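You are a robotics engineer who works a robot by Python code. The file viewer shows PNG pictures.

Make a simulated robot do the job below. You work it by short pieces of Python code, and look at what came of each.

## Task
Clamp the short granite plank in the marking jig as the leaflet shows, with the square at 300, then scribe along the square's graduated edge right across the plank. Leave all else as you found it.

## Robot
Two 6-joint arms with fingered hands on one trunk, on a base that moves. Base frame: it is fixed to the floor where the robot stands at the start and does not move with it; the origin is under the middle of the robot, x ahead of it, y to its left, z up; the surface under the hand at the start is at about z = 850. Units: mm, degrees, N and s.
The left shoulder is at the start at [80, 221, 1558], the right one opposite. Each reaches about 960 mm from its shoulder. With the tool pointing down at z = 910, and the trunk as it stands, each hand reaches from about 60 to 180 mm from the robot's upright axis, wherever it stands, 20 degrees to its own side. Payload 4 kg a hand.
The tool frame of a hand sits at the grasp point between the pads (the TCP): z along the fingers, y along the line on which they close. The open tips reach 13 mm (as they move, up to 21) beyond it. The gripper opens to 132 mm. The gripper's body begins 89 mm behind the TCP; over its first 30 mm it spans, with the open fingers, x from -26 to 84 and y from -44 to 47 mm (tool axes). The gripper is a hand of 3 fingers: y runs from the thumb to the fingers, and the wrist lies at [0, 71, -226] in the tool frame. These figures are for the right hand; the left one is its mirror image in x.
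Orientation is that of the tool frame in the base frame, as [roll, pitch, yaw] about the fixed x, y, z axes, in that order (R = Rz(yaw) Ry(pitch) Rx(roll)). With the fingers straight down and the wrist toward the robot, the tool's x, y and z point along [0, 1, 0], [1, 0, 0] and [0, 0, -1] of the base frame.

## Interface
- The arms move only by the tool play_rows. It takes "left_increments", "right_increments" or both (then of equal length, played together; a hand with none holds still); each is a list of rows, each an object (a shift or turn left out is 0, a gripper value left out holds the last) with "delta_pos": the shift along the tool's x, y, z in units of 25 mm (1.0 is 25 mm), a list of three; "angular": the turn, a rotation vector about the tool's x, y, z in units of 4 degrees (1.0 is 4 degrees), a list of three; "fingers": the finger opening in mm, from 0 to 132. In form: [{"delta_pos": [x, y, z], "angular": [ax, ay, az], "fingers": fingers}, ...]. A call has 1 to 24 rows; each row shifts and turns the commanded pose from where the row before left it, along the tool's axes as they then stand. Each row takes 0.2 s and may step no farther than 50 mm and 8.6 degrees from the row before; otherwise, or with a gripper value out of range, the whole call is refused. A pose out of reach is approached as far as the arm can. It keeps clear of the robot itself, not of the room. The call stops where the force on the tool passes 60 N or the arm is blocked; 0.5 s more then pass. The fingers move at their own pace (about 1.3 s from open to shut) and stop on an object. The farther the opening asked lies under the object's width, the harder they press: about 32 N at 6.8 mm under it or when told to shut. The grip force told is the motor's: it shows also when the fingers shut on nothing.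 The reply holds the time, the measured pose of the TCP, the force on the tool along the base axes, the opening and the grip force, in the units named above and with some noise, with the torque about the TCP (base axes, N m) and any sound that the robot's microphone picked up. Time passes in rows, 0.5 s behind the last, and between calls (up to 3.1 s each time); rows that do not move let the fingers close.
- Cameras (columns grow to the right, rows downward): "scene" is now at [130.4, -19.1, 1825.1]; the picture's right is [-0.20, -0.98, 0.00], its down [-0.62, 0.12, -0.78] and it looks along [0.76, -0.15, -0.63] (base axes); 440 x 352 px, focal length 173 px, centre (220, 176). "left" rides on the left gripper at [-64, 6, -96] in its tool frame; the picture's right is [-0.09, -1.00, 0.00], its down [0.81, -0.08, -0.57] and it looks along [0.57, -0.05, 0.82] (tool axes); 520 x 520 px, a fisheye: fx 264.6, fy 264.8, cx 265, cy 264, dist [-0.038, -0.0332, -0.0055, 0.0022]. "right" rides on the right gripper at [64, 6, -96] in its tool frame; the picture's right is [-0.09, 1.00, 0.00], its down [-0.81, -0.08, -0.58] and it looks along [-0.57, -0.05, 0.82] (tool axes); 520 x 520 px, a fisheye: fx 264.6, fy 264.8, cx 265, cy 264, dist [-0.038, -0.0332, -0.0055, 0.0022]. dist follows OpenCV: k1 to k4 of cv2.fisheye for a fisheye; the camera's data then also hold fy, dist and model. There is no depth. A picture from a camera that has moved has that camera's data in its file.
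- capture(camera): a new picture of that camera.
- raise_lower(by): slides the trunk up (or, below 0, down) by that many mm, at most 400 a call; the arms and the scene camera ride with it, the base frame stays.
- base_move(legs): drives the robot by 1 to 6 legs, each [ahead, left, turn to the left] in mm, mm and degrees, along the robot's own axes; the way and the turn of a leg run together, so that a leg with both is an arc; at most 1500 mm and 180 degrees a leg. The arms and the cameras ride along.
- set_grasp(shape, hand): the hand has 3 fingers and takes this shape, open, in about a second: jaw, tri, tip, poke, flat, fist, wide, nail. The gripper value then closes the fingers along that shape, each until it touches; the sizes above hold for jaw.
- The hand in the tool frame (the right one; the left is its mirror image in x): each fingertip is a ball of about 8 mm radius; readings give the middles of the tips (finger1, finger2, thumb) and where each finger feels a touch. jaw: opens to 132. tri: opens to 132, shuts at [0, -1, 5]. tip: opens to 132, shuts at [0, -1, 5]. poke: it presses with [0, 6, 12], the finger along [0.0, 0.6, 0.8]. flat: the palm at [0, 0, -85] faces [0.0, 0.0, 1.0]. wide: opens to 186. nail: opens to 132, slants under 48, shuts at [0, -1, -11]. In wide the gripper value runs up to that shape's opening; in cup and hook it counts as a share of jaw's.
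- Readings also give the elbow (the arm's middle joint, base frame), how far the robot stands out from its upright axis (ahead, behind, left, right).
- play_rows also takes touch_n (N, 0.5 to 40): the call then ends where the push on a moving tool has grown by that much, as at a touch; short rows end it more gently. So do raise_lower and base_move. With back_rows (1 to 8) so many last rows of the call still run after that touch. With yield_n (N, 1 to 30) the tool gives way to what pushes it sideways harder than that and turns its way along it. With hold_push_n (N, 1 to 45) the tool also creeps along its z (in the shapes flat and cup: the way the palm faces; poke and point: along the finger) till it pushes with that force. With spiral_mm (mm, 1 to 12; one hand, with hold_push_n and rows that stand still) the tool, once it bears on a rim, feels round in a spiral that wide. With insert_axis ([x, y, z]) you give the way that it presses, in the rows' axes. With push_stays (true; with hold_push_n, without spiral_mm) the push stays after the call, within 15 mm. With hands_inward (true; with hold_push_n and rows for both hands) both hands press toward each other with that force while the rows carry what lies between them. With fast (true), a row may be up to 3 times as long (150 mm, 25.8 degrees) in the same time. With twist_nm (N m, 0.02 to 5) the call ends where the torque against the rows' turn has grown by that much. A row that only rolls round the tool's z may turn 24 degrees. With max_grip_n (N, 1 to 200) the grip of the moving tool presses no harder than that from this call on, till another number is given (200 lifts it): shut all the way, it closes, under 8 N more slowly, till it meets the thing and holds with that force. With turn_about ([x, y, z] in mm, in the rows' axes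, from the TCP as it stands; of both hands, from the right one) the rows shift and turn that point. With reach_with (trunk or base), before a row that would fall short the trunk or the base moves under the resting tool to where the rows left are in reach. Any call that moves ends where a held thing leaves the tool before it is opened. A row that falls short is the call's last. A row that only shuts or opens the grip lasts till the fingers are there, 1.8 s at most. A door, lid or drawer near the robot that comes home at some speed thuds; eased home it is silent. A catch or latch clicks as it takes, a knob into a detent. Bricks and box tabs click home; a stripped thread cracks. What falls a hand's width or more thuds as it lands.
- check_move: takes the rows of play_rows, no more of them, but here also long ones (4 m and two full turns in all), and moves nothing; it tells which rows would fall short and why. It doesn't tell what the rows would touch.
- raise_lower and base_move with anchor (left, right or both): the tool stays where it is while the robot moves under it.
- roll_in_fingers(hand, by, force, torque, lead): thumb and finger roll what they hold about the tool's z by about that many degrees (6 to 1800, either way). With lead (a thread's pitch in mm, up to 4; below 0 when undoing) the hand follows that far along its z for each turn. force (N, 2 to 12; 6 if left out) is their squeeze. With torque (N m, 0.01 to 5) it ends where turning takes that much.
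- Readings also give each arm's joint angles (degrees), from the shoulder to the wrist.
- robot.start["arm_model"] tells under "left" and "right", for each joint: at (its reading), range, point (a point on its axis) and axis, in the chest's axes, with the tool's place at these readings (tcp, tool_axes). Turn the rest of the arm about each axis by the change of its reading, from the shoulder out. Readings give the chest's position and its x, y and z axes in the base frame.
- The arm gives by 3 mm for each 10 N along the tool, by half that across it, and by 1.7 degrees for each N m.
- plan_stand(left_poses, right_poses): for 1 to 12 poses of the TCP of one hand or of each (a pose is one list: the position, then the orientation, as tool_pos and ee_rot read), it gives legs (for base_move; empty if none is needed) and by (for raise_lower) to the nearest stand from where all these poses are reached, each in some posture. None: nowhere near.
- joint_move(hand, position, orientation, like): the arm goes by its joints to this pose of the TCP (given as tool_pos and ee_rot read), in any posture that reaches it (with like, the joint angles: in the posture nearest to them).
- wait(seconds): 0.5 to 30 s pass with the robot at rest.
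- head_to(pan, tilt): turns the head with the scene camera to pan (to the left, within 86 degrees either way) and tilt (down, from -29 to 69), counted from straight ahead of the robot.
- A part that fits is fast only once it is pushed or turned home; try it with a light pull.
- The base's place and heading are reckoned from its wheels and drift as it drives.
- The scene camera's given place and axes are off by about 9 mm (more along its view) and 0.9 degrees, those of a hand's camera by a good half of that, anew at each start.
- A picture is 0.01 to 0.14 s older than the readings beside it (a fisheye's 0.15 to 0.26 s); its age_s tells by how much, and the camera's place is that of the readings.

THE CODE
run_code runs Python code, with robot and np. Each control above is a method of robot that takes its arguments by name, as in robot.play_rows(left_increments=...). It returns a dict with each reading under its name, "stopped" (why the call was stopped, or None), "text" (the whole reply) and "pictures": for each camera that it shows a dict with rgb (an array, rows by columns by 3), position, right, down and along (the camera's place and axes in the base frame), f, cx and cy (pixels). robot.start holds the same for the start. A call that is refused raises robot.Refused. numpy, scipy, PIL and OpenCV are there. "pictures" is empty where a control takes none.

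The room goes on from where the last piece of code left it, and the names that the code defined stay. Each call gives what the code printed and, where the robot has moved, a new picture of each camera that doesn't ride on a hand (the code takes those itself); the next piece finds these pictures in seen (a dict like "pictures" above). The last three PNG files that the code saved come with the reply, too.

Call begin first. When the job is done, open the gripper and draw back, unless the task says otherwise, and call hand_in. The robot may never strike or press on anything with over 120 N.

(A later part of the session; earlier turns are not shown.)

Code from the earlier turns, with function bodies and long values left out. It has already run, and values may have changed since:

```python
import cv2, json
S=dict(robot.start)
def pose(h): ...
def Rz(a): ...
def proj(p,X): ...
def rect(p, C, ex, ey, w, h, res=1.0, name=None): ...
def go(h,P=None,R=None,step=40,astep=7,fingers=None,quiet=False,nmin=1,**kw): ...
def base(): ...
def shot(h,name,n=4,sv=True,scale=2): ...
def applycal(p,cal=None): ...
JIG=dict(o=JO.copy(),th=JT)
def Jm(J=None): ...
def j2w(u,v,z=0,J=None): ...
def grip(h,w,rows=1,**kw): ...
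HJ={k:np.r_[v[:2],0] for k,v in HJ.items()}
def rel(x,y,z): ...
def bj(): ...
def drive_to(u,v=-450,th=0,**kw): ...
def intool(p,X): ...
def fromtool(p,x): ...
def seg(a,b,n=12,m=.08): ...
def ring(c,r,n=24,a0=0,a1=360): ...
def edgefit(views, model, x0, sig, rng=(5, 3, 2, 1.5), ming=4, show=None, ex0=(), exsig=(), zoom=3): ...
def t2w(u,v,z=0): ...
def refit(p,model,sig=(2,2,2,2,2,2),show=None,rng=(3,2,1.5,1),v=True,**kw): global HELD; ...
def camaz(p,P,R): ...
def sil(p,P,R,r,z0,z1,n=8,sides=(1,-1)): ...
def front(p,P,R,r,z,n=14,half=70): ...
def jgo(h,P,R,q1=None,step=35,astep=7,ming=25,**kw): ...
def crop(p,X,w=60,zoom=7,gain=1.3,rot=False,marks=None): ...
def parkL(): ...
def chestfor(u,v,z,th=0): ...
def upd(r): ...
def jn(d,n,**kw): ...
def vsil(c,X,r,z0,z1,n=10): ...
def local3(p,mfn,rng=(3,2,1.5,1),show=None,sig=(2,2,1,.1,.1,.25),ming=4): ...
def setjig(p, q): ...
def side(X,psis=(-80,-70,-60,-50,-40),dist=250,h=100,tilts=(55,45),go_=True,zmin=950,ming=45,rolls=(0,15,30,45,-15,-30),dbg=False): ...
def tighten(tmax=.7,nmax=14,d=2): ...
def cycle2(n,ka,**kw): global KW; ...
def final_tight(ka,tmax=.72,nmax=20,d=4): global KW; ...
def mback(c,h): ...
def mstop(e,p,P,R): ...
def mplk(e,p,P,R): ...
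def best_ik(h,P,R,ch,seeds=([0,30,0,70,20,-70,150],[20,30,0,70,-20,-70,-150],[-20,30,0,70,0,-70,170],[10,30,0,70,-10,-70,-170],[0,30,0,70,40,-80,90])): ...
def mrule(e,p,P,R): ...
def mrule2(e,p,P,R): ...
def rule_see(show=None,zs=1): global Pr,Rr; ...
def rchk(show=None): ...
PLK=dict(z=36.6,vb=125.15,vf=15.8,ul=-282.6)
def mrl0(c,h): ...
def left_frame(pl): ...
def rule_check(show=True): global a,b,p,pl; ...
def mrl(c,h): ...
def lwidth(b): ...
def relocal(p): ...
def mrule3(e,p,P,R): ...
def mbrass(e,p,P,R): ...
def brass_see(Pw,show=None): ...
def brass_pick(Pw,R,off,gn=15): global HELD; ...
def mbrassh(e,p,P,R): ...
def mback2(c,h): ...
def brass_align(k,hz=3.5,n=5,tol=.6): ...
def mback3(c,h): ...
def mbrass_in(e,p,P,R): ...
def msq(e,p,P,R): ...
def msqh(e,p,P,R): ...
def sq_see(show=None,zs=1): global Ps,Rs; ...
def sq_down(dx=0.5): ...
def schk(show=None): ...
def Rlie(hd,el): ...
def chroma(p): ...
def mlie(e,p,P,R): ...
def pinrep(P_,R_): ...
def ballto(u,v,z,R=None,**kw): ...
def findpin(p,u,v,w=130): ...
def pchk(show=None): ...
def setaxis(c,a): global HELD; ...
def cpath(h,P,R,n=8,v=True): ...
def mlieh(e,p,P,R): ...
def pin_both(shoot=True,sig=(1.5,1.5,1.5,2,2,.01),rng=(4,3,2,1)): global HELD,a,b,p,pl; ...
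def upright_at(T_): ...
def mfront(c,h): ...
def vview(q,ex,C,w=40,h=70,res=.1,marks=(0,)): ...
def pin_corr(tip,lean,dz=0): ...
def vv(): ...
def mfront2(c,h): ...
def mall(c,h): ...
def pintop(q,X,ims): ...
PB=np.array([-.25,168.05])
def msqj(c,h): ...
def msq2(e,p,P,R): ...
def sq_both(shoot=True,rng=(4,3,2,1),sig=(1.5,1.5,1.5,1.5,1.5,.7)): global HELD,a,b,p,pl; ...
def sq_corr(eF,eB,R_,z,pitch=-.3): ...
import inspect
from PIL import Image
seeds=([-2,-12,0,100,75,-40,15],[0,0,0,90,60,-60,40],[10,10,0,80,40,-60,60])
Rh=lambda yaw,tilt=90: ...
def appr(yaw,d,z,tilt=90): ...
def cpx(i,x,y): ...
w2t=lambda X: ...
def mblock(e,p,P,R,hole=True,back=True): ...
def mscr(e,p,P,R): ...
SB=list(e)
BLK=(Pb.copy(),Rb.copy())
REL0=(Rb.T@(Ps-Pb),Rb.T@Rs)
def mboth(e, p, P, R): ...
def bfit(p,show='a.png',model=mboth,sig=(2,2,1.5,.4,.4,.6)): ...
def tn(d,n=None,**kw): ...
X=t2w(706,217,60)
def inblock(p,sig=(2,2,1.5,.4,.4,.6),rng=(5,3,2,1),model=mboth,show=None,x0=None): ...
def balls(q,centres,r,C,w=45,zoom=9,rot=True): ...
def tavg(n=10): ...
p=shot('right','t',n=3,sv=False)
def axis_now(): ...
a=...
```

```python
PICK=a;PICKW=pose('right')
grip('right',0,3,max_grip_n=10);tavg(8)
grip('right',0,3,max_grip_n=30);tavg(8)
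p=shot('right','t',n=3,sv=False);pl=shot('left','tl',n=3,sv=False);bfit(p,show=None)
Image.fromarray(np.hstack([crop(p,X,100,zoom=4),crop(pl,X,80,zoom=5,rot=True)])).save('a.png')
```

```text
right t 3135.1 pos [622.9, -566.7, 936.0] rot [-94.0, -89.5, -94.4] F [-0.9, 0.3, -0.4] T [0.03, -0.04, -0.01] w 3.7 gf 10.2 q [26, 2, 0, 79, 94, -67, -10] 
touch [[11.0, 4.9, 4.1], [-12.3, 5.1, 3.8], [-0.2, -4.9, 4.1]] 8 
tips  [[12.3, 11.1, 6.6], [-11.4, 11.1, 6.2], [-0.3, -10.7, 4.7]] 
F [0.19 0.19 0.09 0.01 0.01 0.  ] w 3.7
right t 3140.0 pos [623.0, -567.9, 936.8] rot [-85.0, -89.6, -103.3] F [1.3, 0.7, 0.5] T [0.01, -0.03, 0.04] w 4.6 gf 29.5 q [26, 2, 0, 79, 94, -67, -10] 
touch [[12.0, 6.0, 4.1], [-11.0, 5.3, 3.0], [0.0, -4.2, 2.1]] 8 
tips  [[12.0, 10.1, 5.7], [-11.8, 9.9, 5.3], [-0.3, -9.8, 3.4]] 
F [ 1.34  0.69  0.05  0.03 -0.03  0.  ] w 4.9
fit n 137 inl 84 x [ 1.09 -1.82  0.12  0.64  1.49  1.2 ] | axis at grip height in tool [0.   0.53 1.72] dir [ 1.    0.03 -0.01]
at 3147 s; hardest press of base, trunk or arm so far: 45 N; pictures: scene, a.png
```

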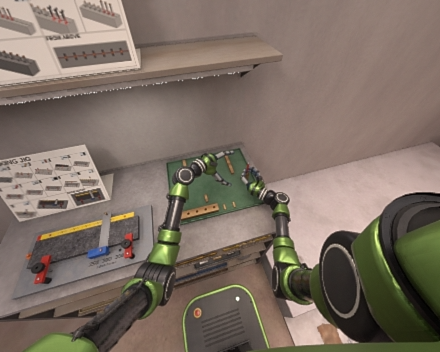

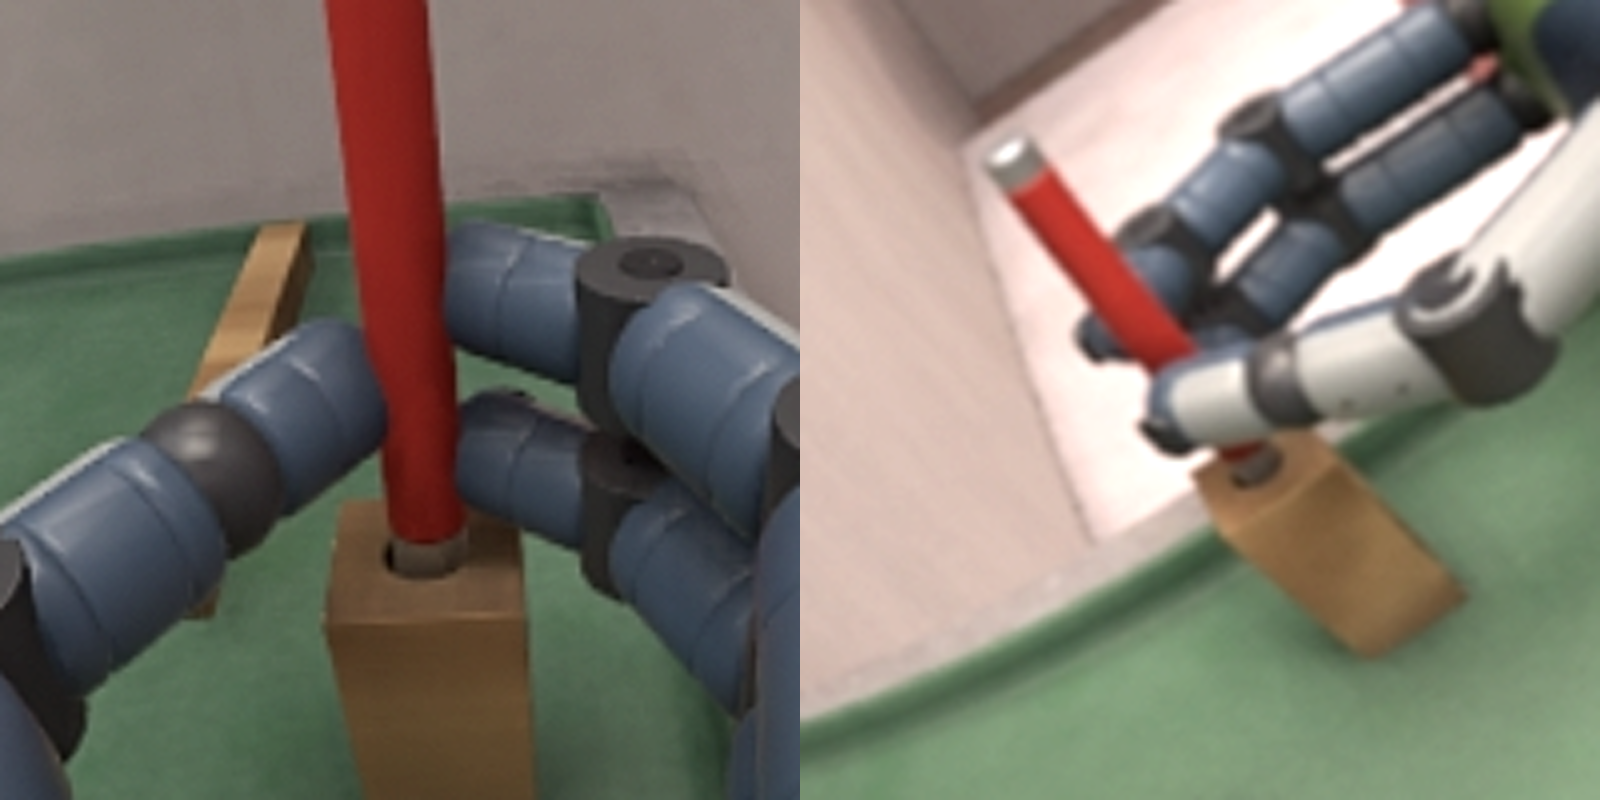

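```python
def servo(tg,tol=(1.5,.5,.3),n=9):
    for i in range(n):
        ax,a=axis_now();d=ax-np.array(tg);print(ax)
        if (np.abs(d)<tol).all(): break
        tn(d*.8,1)
    return a
grip('right',20,2)
PICK=servo([0.3,-0.4,3.9])
grip('right',0,3,max_grip_n=10);tavg(6)
grip('right',0,3,max_grip_n=30);tavg(8)
```

```text
right t 3148.6 pos [622.5, -568.6, 936.9] rot [-109.1, -89.7, -79.3] F [-1.1, 0.0, 0.0] T [0.01, -0.01, -0.03] w 20.7 gf 0.0 q [26, 2, 0, 79, 94, -67, -10] 
[ 0.15 -0.78  2.37]
[1.14 0.11 4.21]
[0.52 0.06 3.76]
right t 3155.4 pos [621.7, -567.4, 935.9] rot [-109.1, -89.7, -79.3] F [0.8, -0.7, 0.3] T [-0.04, 0.01, -0.01] w 6.9 gf 10.0 q [26, 2, 0, 79, 94, -67, -10] 
touch [[11.0, 4.1, 6.0], [-12.1, 5.1, 6.2], [-0.1, -5.2, 5.2]] 6 
tips  [[11.6, 9.6, 4.7], [-12.5, 11.1, 4.8], [0.2, -12.9, 3.4]] 
F [-0.2   0.48 -0.32 -0.    0.01 -0.01] w 6.9
right t 3159.4 pos [621.7, -567.4, 935.9] rot [-109.1, -89.7, -79.3] F [-0.9, 0.1, -0.3] T [0.04, -0.04, 0.01] w 7.0 gf 30.0 q [26, 2, 0, 79, 94, -67, -10] 
touch [[11.3, 5.3, 6.0], [-12.2, 5.1, 5.9], [0.0, -4.9, 4.8]] 8 
tips  [[11.6, 9.6, 4.7], [-12.1, 10.5, 4.3], [0.3, -9.3, 3.1]] 
F [-0.03 -0.14 -0.23  0.    0.    0.01] w 6.9
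at 3163 s; hardest press of base, trunk or arm so far: 45 N; pictures: scene
```

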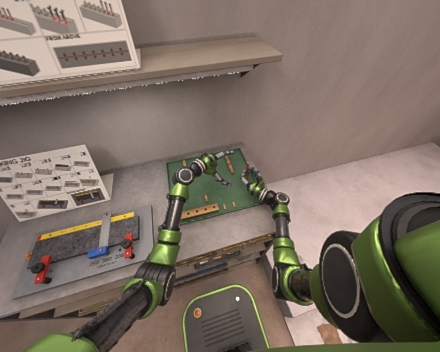

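```python
pl_old=pl;p_old=p
p=shot('right','t',n=3,sv=False);pl=shot('left','tl',n=4,sv=False);bfit(p,show=None)
def vv(q,C,w=70,h=70,res=.1):
    d=C-np.array(q['position']);ex=np.cross(d,[0,0,1]);ex/=np.linalg.norm(ex);ey=np.cross(ex,d);ey/=np.linalg.norm(ey)
    return np.clip(rect(q,C,ex,ey,w,h,res)*1.25,0,255).astype(np.uint8)
Xg=t2w(706,217,63)
Image.fromarray(np.vstack([np.hstack([vv(pl_old,Xg,res=.125),vv(pl,Xg,res=.125)]),np.hstack([vv(p_old,Xg,res=.125),vv(p,Xg,res=.125)])])).save('a.png')
tavg(8)
```

```text
fit n 131 inl 104 x [ 0.36 -1.57 -0.23  0.29  0.11  0.41] | axis at grip height in tool [ 0.58 -0.16  3.76] dir [ 1.    0.   -0.01]
touch [[11.1, 5.2, 6.1], [-12.2, 5.0, 4.9], [0.1, -5.0, 4.9]] 8 
tips  [[11.6, 9.6, 4.7], [-12.1, 10.5, 4.3], [-0.2, -10.9, 2.2]] 
F [-0.1  -0.3  -0.06  0.01 -0.    0.01] w 6.9
at 3171 s; hardest press of base, trunk or arm so far: 45 N; pictures: scene, a.png
```

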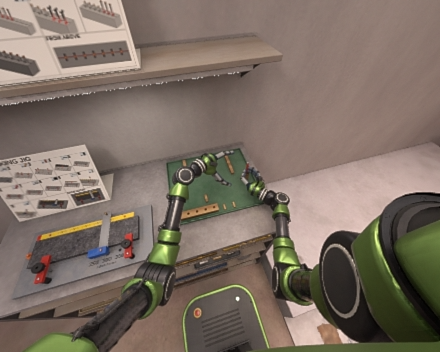

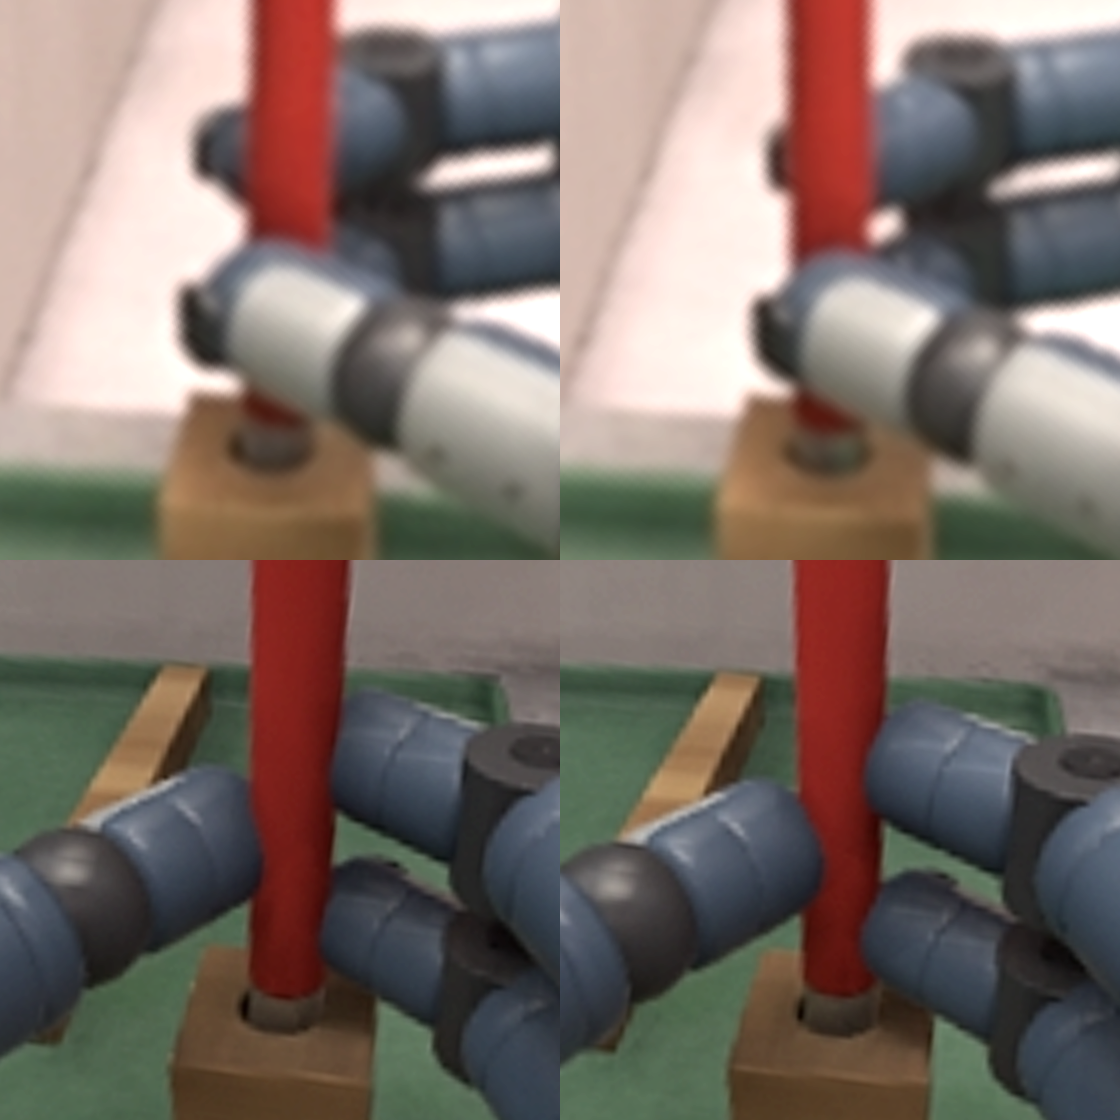

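```python
def mscrh(e,p,P,R):
    r,c,b=SB;az,d=camaz(p,P,R)
    if p['hand']=='right':
        return np.vstack([sil(p,P,R,r,-c-2,-36,20),front(p,P,R,r,-c,10,60),front(p,P,R,r,-b,10,45),sil(p,P,R,r-.2,-1.5,-c+1,4)])
    return np.vstack([sil(p,P,R,r,-c-2,-30,16),front(p,P,R,r,-c,6,55),sil(p,P,R,r-.2,-1.5,-c+1,3)])
Ps_,Rs_=inblock(p)['blk'];HELD=(intool(p,Ps_+Rs_@REL0[0]),p['tool'][1].T@Rs_@REL0[1])
def hrep(p,show=None,model=None,sig=(1,1,1,1.5,1.5,.01)):
    refit(p,model or mscrh,sig=sig,rng=(4,3,2,1),v=False,show=show);a=HELD[1][:,2];t=-HELD[0][0]/a[0]
    print('top',HELD[0],'at grip',HELD[0]+a*t,'lean y,z deg',np.degrees(a[1:]))
hrep(p)
r=jn([0,0,12],6,touch_n=3)
p=shot('right','t',n=3,sv=False);hrep(p);tavg(6)
upd(robot.wait(seconds=20));p=shot('right','t',n=3,sv=False);hrep(p,'b.png');tavg(6);pl=shot('left','tl',n=3,sv=False)
Image.fromarray(np.hstack([vv(pl,Xg,res=.125),vv(p,Xg,res=.125)])).save('a.png')
```

```text
top [55.6  -0.4   3.42] at grip [ 0.   -0.28  4.1 ] lean y,z deg [-0.12 -0.71]
moved [0, 0, 12]  at [701.68 212.72  74.78] F [-0.33  0.51 -0.4 ] T [-0.01  0.01  0.02]
top [55.43 -1.9   4.04] at grip [ 0.   -1.41  4.48] lean y,z deg [-0.51 -0.46]
touch [[10.8, 4.1, 5.1], [-11.8, 3.8, 4.9], [0.0, -6.0, 4.9]] 6 
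tips  [[12.5, 8.5, 4.2], [-12.1, 9.0, 4.4], [-0.5, -11.6, 4.5]] 
F [-0.28 -0.15 -0.18  0.01  0.02 -0.01] w 6.7
top [55.44 -0.79  3.88] at grip [ 0.   -0.4   4.64] lean y,z deg [-0.4  -0.79]
touch [[10.8, 4.2, 6.0], [-11.8, 5.0, 6.1], [-0.1, -5.0, 4.9]] 6 
tips  [[12.0, 9.0, 5.2], [-12.0, 9.7, 5.7], [0.9, -10.6, 2.8]] 
F [-0.1  -0.07 -0.67 -0.02 -0.01  0.  ] w 6.7
at 3204 s; hardest press of base, trunk or arm so far: 45 N; pictures: scene, b.png, a.png
```

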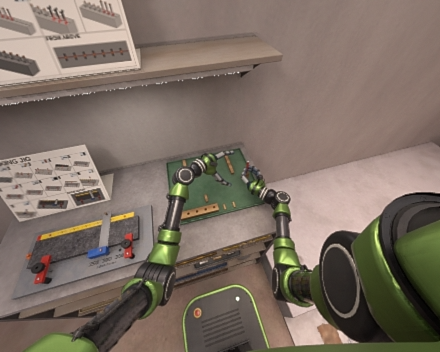

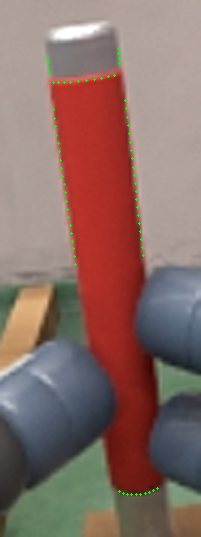

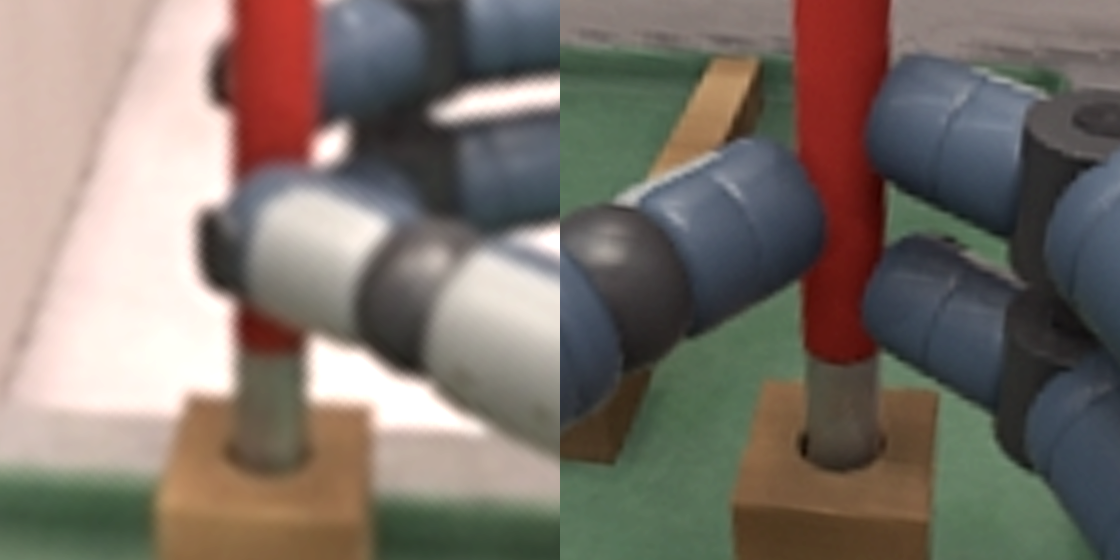

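```python
r=jn([0,0,22],8,touch_n=3)
p=shot('right','t',n=2,sv=False);hrep(p)
r=jn([0,0,16],6,touch_n=3)
p=shot('right','t',n=2,sv=False);hrep(p);pl=shot('left','tl',n=3,sv=False)
Xh=t2w(706,217,70)
Image.fromarray(np.hstack([vv(pl,Xh,70,110,res=.125),vv(p,Xh,70,110,res=.125)])).save('a.png')
```

```text
moved [0, 0, 22]  at [701.55 213.26  97.38] F [-0.06  0.04 -1.2 ] T [ 0.01  0.02 -0.01]
top [55.4  -1.35  3.97] at grip [ 0.   -0.86  4.63] lean y,z deg [-0.51 -0.68]
moved [0, 0, 16]  at [701.99 213.02 113.08] F [ 0.07 -0.45 -0.6 ] T [ 0.01 -0.    0.  ]
top [55.4  -1.36  4.03] at grip [ 0.   -0.88  4.66] lean y,z deg [-0.5  -0.66]
at 3214 s; hardest press of base, trunk or arm so far: 45 N; pictures: scene, a.png
```

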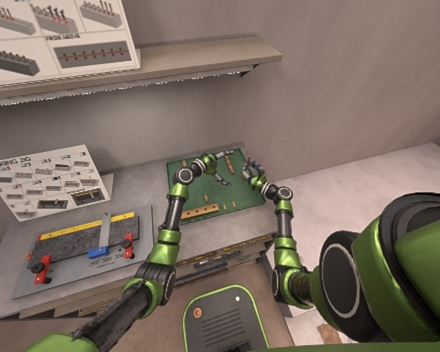

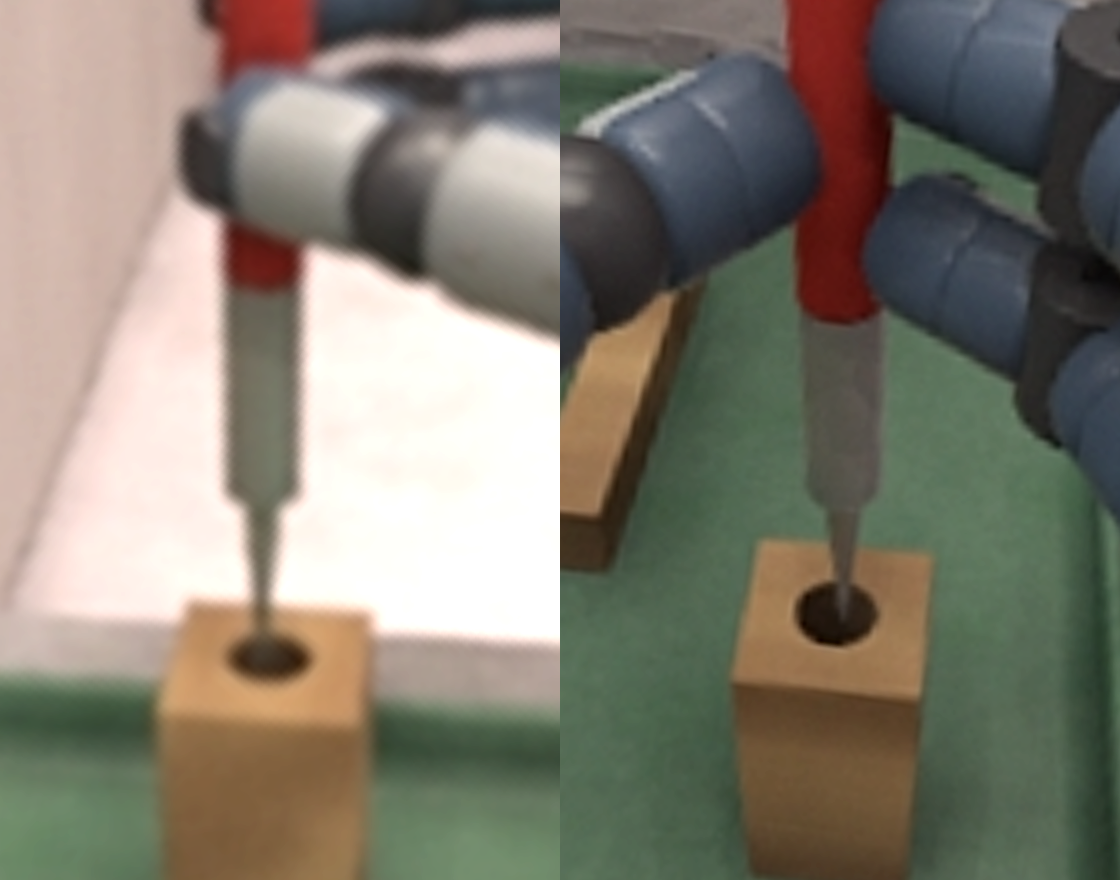

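```python
r=jn([0,0,25],6,touch_n=3)
p=shot('right','sp',n=4,sv=False);hrep(p);pl=shot('left','spl',n=4,sv=False)
a=inblock(p,model=mblock,show='b.png');b=inblock(pl,model=mblock,sig=(4,4,4,.3,.3,.5),rng=(6,4,3,2,1));print(a['nfeat'],b['nfeat'])
C=np.array([0,0,40.]);d={}
def vv2(q,C,w=40,h=90,res=.1):
    d=C-np.array(q['position']);ex=np.cross(d,[0,0,1]);ex/=np.linalg.norm(ex)
    im=np.ascontiguousarray(np.clip(rect(q,C,ex,[0,0,1],w,h,res)*1.25,0,255).astype(np.uint8))
    for z in range(int(np.ceil((C[2]-h/2)/5)*5),int(C[2]+h/2),5):
        y=int((C[2]+h/2-z)/res);cv2.line(im,(0,y),(14,y),(0,255,255),1);cv2.putText(im,str(z),(16,y+4),0,.4,(0,255,255),1)
    for x in range(-15,16,5):
        c=int((w/2+x)/res);cv2.line(im,(c,0),(c,12 if x else 30),(0,255,255),1)
    return im
Image.fromarray(np.hstack([vv2(b,C),vv2(a,C)])).save('a.png');print(fromtool(a,HELD[0]),fromtool(a,HELD[0]-HELD[1][:,2]*130))
```

```text
moved [0, 0, 25]  at [702.64 213.12 138.58] F [ 0.36 -0.35 -0.2 ] T [-0.02 -0.01 -0.01]
top [55.43 -1.38  4.14] at grip [ 0.   -0.86  4.67] lean y,z deg [-0.54 -0.54]
fit n 71 inl 70 x [-0.25 -0.49 -0.76 -0.26 -0.42  0.07] fit n 88 inl 69 x [-2.08  0.77  0.78  0.09 -0.04  1.02]
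[  1.3   -1.44 156.87] [ 1.72 -0.15 26.88]
at 3221 s; hardest press of base, trunk or arm so far: 45 N; pictures: scene, b.png, a.png
```

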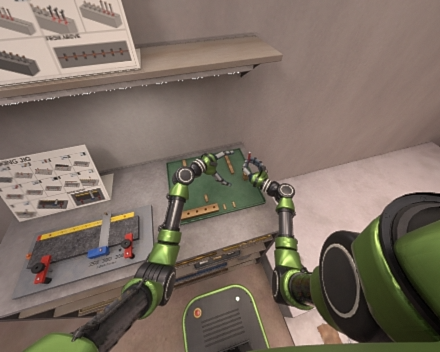

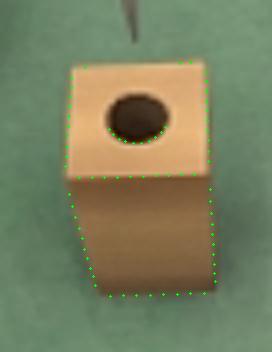

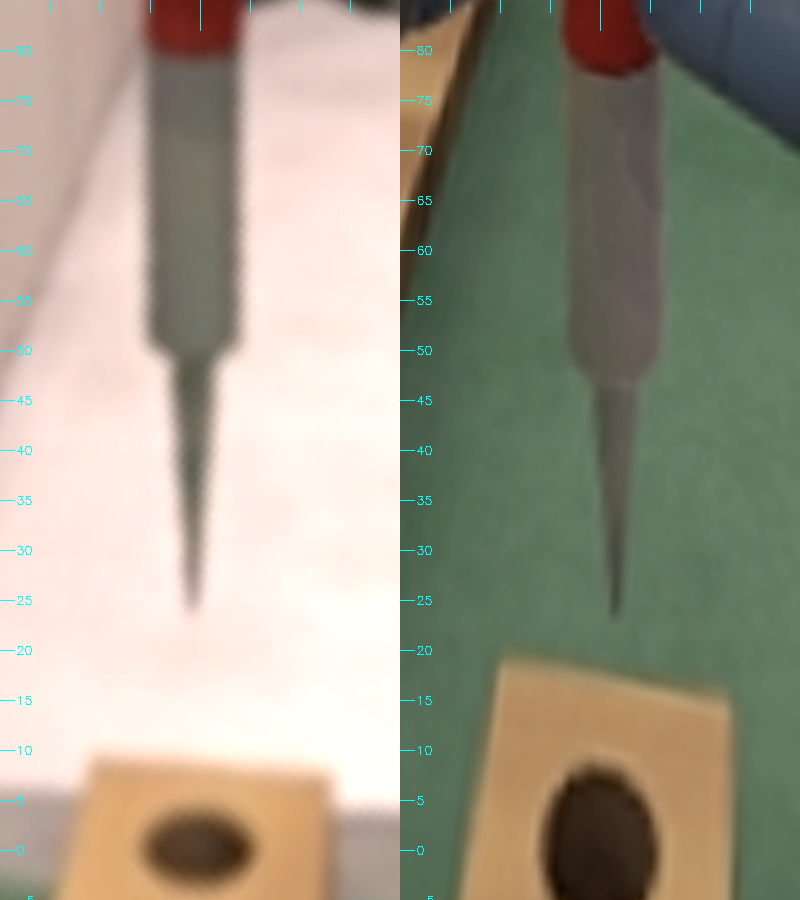

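```python
SL=[4.8,105.,2.2,133.7]
def cone(p,P,R,r0,z0,r1,z1,n):
    az,d=camaz(p,P,R);o=[]
    for s in (1,-1):
        a=np.radians(az+s*89);c=np.array([np.cos(a),np.sin(a)]);o.append(seg((*(r0*c),z0),(*(r1*c),z1),n))
    return np.vstack(o)
def mscrf(e,p,P,R):
    r,zs,rc,L=(e if len(e) else SL)
    return np.vstack([mscrh((),p,P,R),sil(p,P,R,r,-84,-102,10),cone(p,P,R,rc,-108,rc*.35+.15,-126,8)])
P0,R0=fromtool(a,HELD[0]),a['tool'][1]@HELD[1]
P,R,e=edgefit([a,b],mscrf,(P0,R0),(1,1,1,1.5,1.5,.01),rng=(3,2,1.5,1),ming=2,show='a.png',ex0=SL,exsig=(.5,.01,.5,.01),zoom=4)
print(P,P-R[:,2]*133.7,intool(a,P-R[:,2]*133.7));SL=list(e);HELD2=(intool(a,P),a['tool'][1].T@R);print(HELD2[0],np.degrees(HELD2[1][1:,2]))
HELD=HELD2;hrep(p,model=mscrf);print('tip R only',HELD[0]-HELD[1][:,2]*133.7)
for bu,bv in ((-144,-560),(-200,-540),(-250,-540)):
  for v in (15,125):
    R=Rh(JIG['th'],90)@Rz(7);print(bu,bv,v,best_ik('right',j2w(28,v-6,114),R,chestfor(bu,bv,1400),seeds),(Jm().T@R[:,0]).round(2))
```

```text
fit n 172 inl 155 x [ -0.15   1.91  -0.42  -0.4    0.05  -0.     4.66 105.     2.5  133.7 ] sd [0.03 0.05 0.06 0.04 0.02 0.01 0.04 0.01 0.06 0.01]
[  1.08   0.47 156.47] [ 1.43  0.85 22.77] [-78.67  -0.39   6.37]
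[55.02 -1.55  6.05] [-0.5  -0.14]
top [55.45 -1.33  3.82] at grip [ 0.   -0.91  4.6 ] lean y,z deg [-0.43 -0.8 ]
tip R only [-78.23  -0.32   5.69]
-144 -560 15 [[4, -17, 0, 105, 99, -45, -3]] [0.12 0.   0.99]
-144 -560 125 [[3, -1, 0, 89, 98, -44, -1]] [0.12 0.   0.99]
-200 -540 15 [[17, -19, 0, 106, 97, -58, -1]] [0.12 0.   0.99]
-200 -540 125 [[12, -3, 0, 91, 97, -53, 0]] [0.12 0.   0.99]
-250 -540 15 [[27, -16, 0, 104, 96, -68, 1]] [0.12 0.   0.99]
-250 -540 125 [[20, 0, 0, 89, 96, -60, 1]] [0.12 0.   0.99]
at 3221 s; hardest press of base, trunk or arm so far: 45 N; pictures: a.png
```

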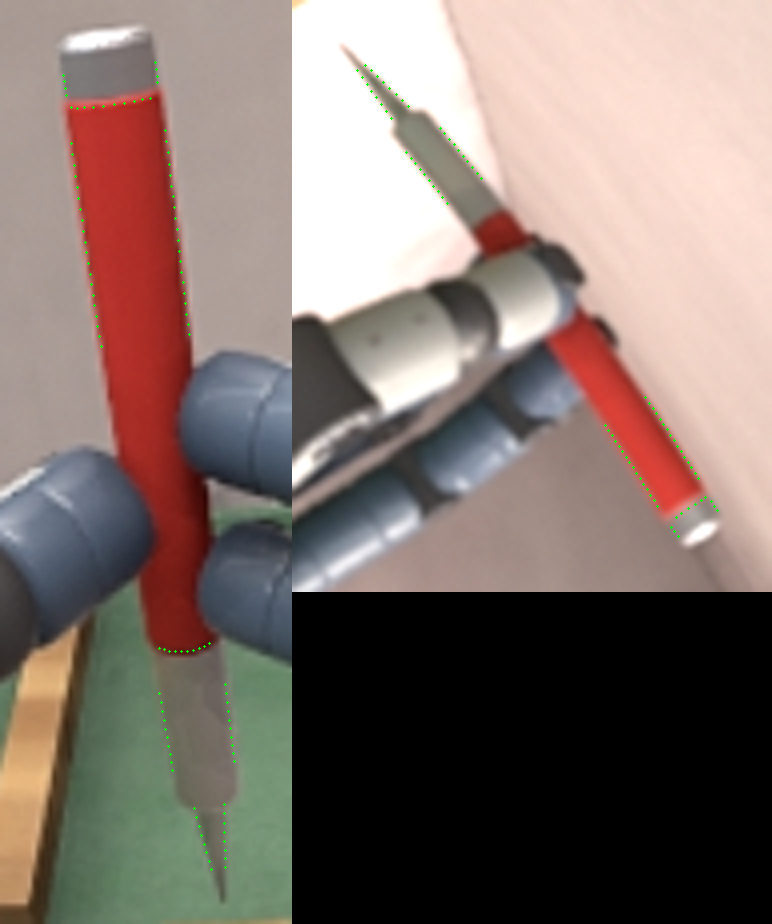

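```python
RETURN=dict(base=bj(),HELD=HELD,BLK_t=w2t(BLK[0]))
parkL()
r=jn([0,0,70],4)
P=rel(580,-230,873+215);R=Rh(base()[2],90)
print(cpath('right',P,R,v=False));go('right',P,R,step=20,quiet=True)
b0=base();print(bj())
drive_to(382,-560);drive_to(-170,-570)
print(bj());p=shot('right','t',n=3);hrep(p,model=mscrf)
```

```text
park low 976 leaf 156
moved [0, 0, 70]  at [703.32 212.92 207.13] F [ 0.44 -0.59 -1.  ] T [0.01 0.01 0.  ]
True
(array([ 382.23, -437.13]), np.float64(-0.16601759795235793))
base [ -92.5 -134.9   -9.2] stop None
base [-27.2 388.1  -8.6] stop None
(array([-147.3 , -570.08]), np.float64(-0.06601759795235829))
top [55.4  -1.5   3.96] at grip [ 0.   -0.95  4.76] lean y,z deg [-0.57 -0.82]
at 3240 s; hardest press of base, trunk or arm so far: 45 N; pictures: scene, t.png
```

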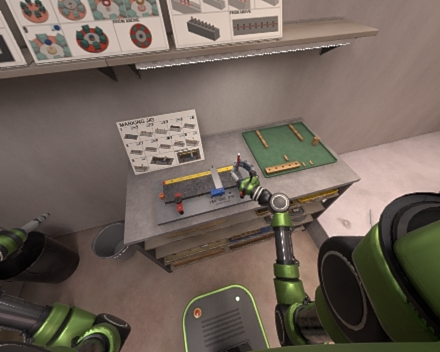

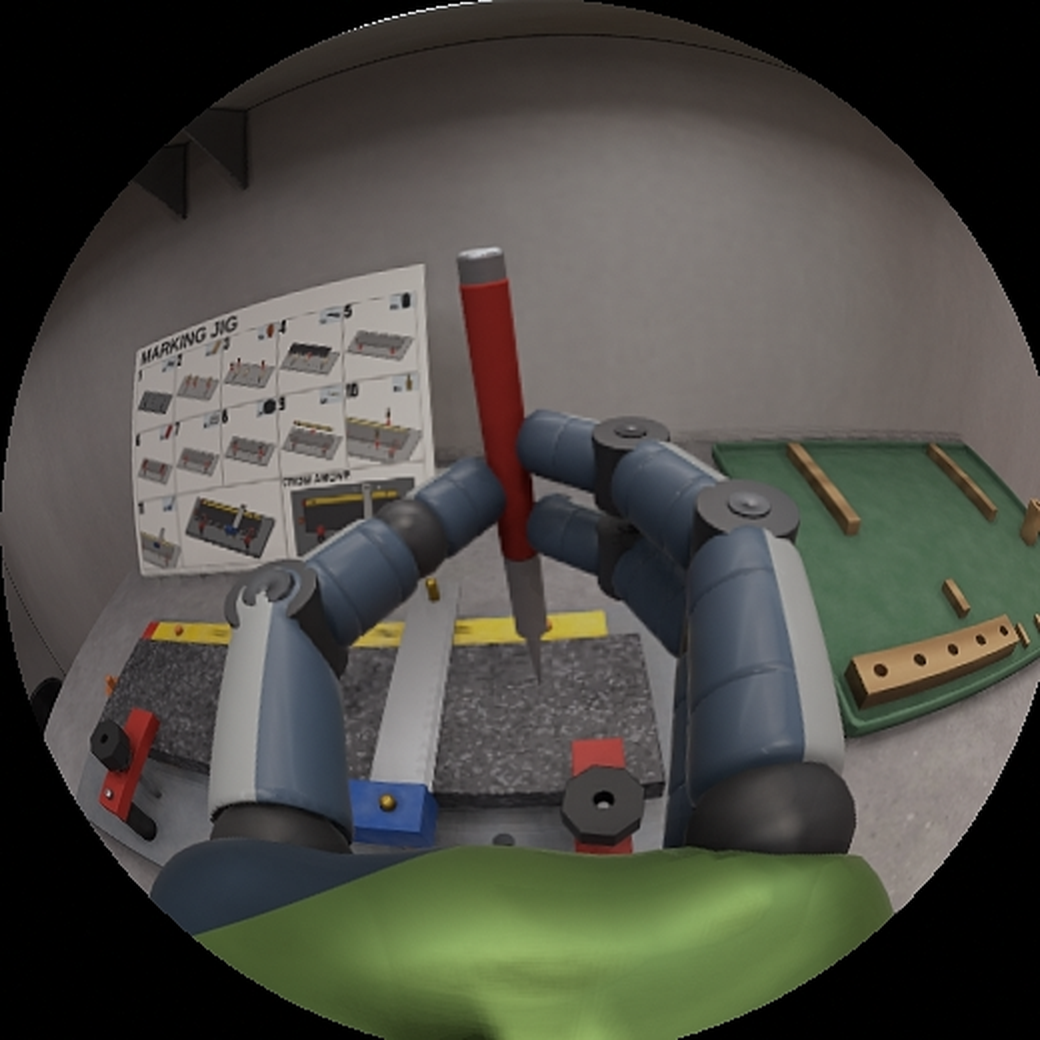

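```python
TIP=lambda:HELD[0]-HELD[1][:,2]*133.7
def tipto(u,v,z,R=None,**kw):
    R=RS() if R is None else R
    return go('right',j2w(u,v,z)-R@TIP(),R,quiet=True,**kw)
RS=lambda:Rh(JIG['th'],89)@Rz(7)
print(cpath('right',j2w(22,30,85)-RS()@TIP(),RS(),n=4))
tipto(22,30,85,step=15,touch_n=3)
p=shot('right','t',n=3)
res=side(j2w(18,70,45),psis=(-100,-90),h=125,dist=265,zmin=962,go_=False,dbg=True)
```

```text
    (np.float64(0.0), [13, -14, 0, 118, 81, -55, 18], 1028, 312)
    (np.float64(0.0), [11, -14, 0, 115, 83, -51, 17], 1015, 312)
    (np.float64(0.0), [8, -13, 0, 112, 85, -48, 14], 1001, 312)
    (np.float64(0.0), [5, -13, 0, 109, 88, -45, 12], 987, 312)
True
-100 55 30 [ -3.  18.   0.  91.  66. -61. 165.] 97 981 226
  side -100 55 30 [ -3.  18.   0.  91.  66. -61. 165.] gap 97 low 981 leaf 226
at 3245 s; hardest press of base, trunk or arm so far: 45 N; pictures: scene, t.png
```

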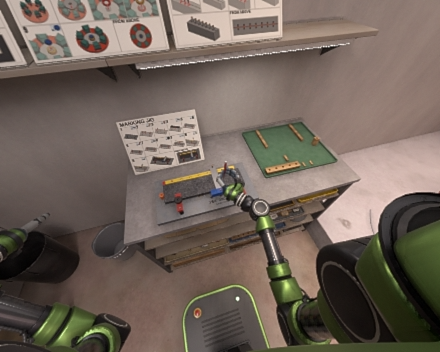

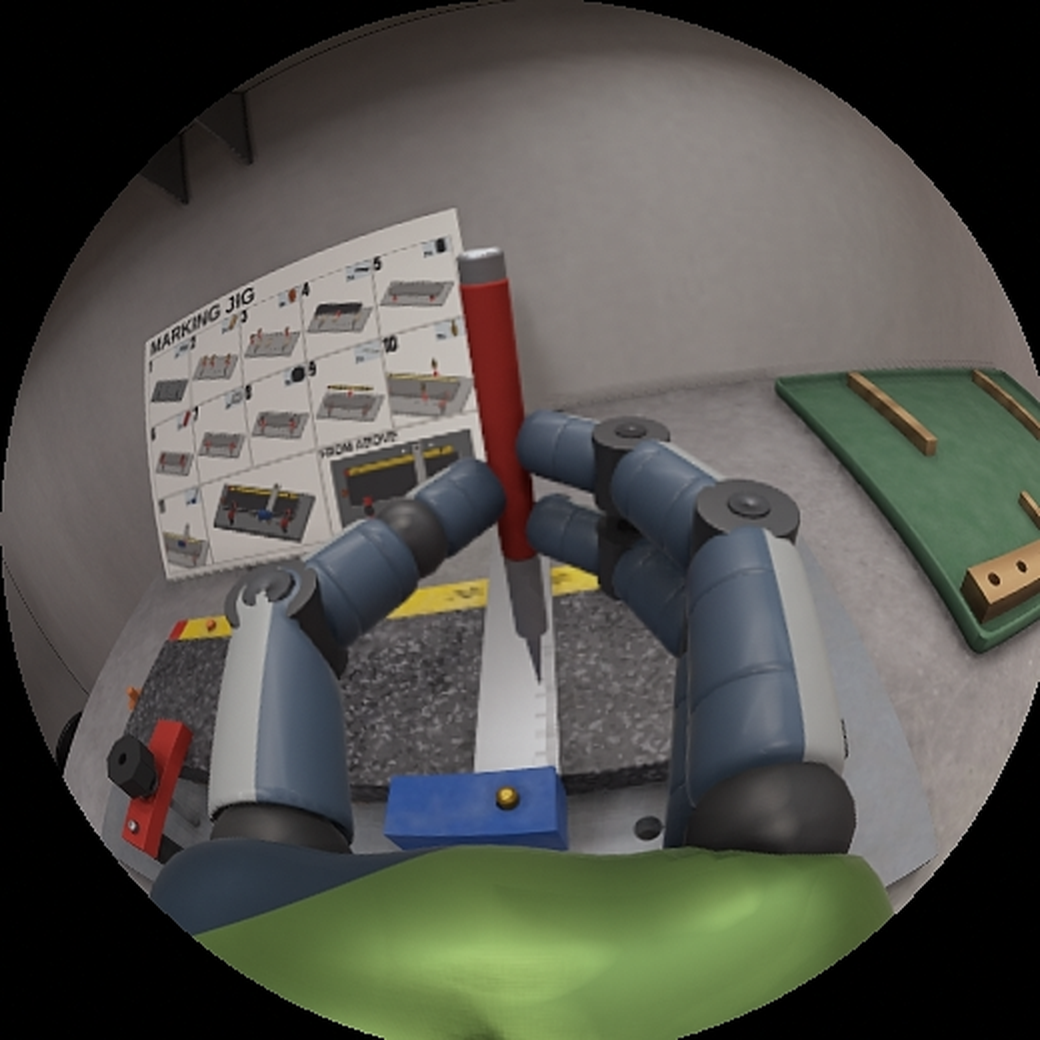

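```python
jgo('left',*res,quiet=True)
MK=np.zeros((520,520),np.uint8)
for poly in ([(510,455),(470,452),(405,495),(370,505),(300,555),(225,570),(215,640),(200,820),(150,880),(360,860),(352,680),(350,640),(420,585),(445,560),(510,520)],
             [(515,410),(670,410),(730,475),(805,490),(810,560),(850,740),(865,860),(660,860),(665,660),(595,595),(520,540)],
             [(450,240),(510,240),(552,600),(550,690),(530,690),(500,600)],[(100,900),(200,835),(860,835),(920,900),(920,1039),(100,1039)]):
    cv2.fillPoly(MK,[(np.array(poly)/2).astype(np.int32)],1)
MK=cv2.dilate(MK,np.ones((7,7),np.uint8))
_q=[None]
def mscj(c,h):
    z=PLK['z'];zb=38.8;zs=49.6
    if h=='right':
        Mo=np.vstack([seg((-49.8,13.7,zs),(17.4,13.7,zs),16),seg((-49.8,-14.4,zs),(-49.8,13.7,zs),8),seg((-49.8,-14.4,zs),(17.4,-14.4,zs),10),seg((-18.2,28,zb),(-18.2,180,zb),24,.02),seg((17.6,28,zb-1),(17.6,180,zb-1),24,.02),seg((-18,183.5,zb),(17.5,183.5,zb),6),
          seg((-280,149,33),(-24,149,33),50,.01),seg((24,149,33),(115,149,33),20,.02),seg((-280,PLK['vf'],z),(-24,PLK['vf'],z),50,.01),seg((24,PLK['vf'],z),(115,PLK['vf'],z),20,.02),ring(HJ['F350'],6.15,14),seg((188.1,-60,0),(188.1,180,0),20),seg((137.2,25,z),(137.2,120,z),12),seg((-282.6,25,z),(-282.6,120,z),10)])
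        uv=np.clip(proj(_q[0],Mo[:,:3]).round().astype(int),0,519);return Mo[MK[uv[:,1],uv[:,0]]==0]
    return np.vstack([ring(HJ['F250'],6.15,14,170,360),seg((-150,189.9,0),(-30,189.9,0),24,.02),seg((-150,149,33),(-24,149,33),24,.02),seg((-150,PLK['vf'],z),(-24,PLK['vf'],z),20,.02),seg((-170,-69.5,0),(20,-69.5,0),20,.02),vsil(c,PB,3.7,42,54,8),seg((-18.2,130,zb-1),(-18.2,183,zb-1),10),seg((-49.8,-14.4,zs),(-49.8,13.7,zs),8),seg((-49.8,-14.4,zs-26),(-49.8,13.7,zs-26),8),seg((-49.8,-14.4,zs),(17.4,-14.4,zs),10),seg((-49.8,-14.4,zs-26),(-49.8,-14.4,zs),6),seg((-45,13.7,zs),(12,13.7,zs),10)])
def locj(p,rng=(4,3,2,1),sig=(2,2,1,.15,.15,.3),show=None):
    q=dict(p);M=Jm();P,R=p['tool'];q['tool']=(M.T@(P-JIG['o']),M.T@R);applycal(q);_q[0]=q
    return local3(p,mscj,rng=rng,sig=sig,show=show)
p=shot('right','t',n=3,sv=False);pl=shot('left','tl',n=3,sv=True)
a=locj(p,rng=(10,7,5,3,2,1),sig=(8,8,1.5,.15,.15,1),show='a.png');setjig(p,a);a=locj(p,show='a.png');setjig(p,a);print(a['nfeat'],JIG)
b=locj(pl,rng=(8,5,3,2,1),sig=(4,4,2,.2,.2,.3),show='b.png');print(b['nfeat'],b['position'])
```

```text
95 inl 88 {'o': array([517.  , 156.48, 873.68]), 'th': np.float64(-9.010927818430218)}
126 inl 103 [-231.86   68.01  176.94]
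at 3252 s; hardest press of base, trunk or arm so far: 45 N; pictures: scene, tl.png, a.png, b.png
```

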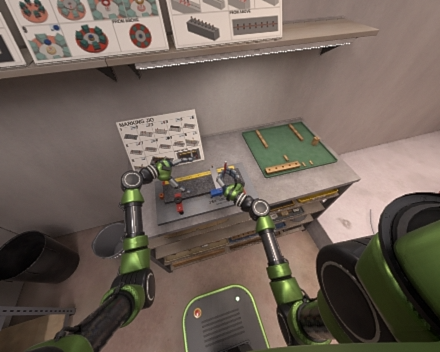

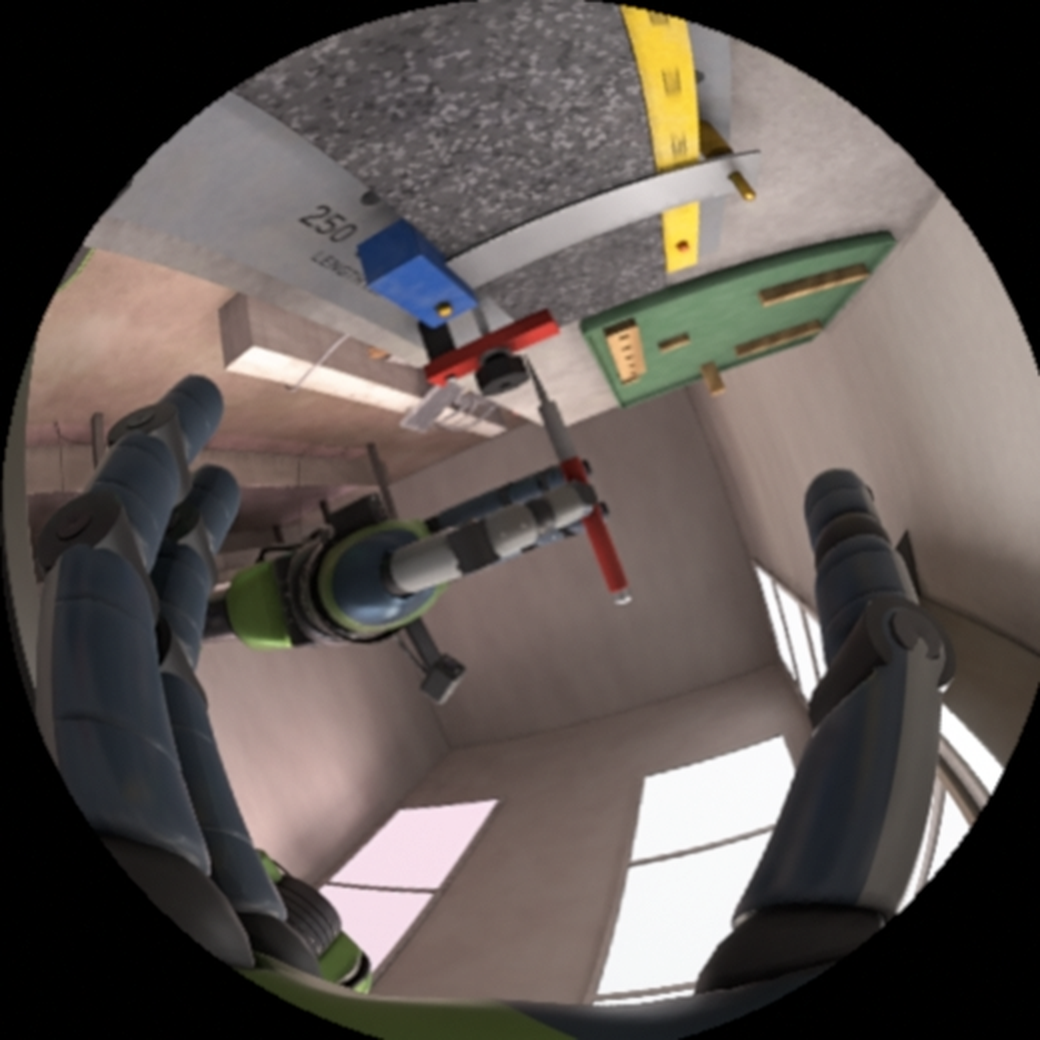

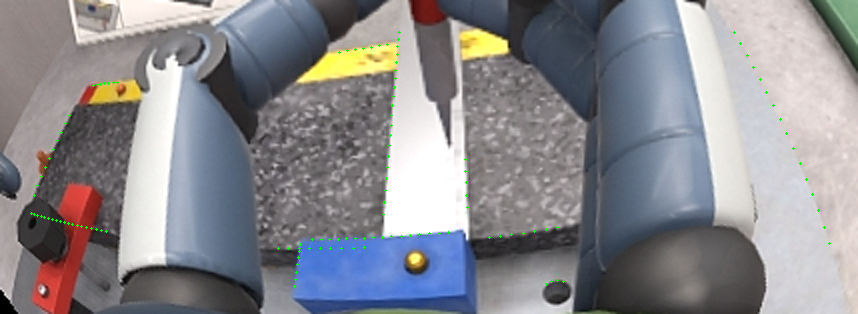

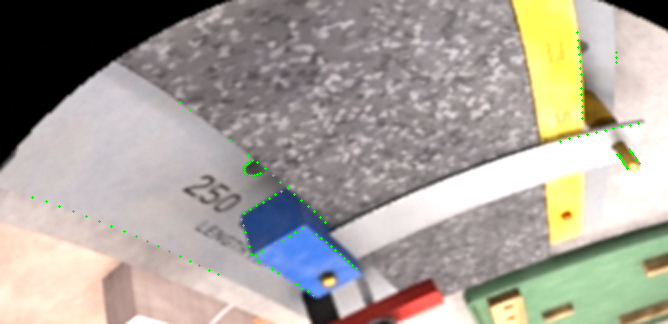

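```python
src=inspect.getsource(mscj).replace("seg((-280,PLK['vf'],z),(-24,PLK['vf'],z),50,.01),seg((24,PLK['vf'],z),(115,PLK['vf'],z),20,.02)","seg((-280,125.15,z),(-24,125.15,z),50,.01),seg((24,125.15,z),(115,125.15,z),20,.02),seg((-180,15.8,z),(-56,15.8,z),16,.02),seg((24,15.8,z),(84,15.8,z),12,.02)").replace("seg((-150,PLK['vf'],z),(-24,PLK['vf'],z),20,.02)","seg((-150,15.8,z),(-60,15.8,z),14,.02),seg((-150,125.6,z-1.5),(-24,125.6,z-1.5),20,.02)")
exec(src)
for tl in (35,42):
    try: res=side(j2w(18,70,45),psis=(-100,-90),h=140,dist=215,tilts=(tl,),zmin=955,go_=False,dbg=True,ming=55)
    except Exception as ex: print(ex)
a=locj(p,show='a.png');setjig(p,a);print(a['nfeat'],JIG)
```

```text
-100 35 45 [-11.  20.   0.  93.  52. -67. 155.] 70 953 233
-90 35 45 [-14.  14.   0. 103.  41. -60. 167.] 61 953 244
no side view
-100 42 30 [-11.  21.   0.  93.  47. -62. 173.] 62 976 217
-100 42 45 [ -9.  19.   0.  93.  59. -65. 154.] 69 960 236
  side -100 42 45 [ -9.  19.   0.  93.  59. -65. 154.] gap 69 low 960 leaf 236
113 inl 91 {'o': array([518.48, 155.92, 873.55]), 'th': np.float64(-8.852961560046978)}
at 3252 s; hardest press of base, trunk or arm so far: 45 N; pictures: a.png
```

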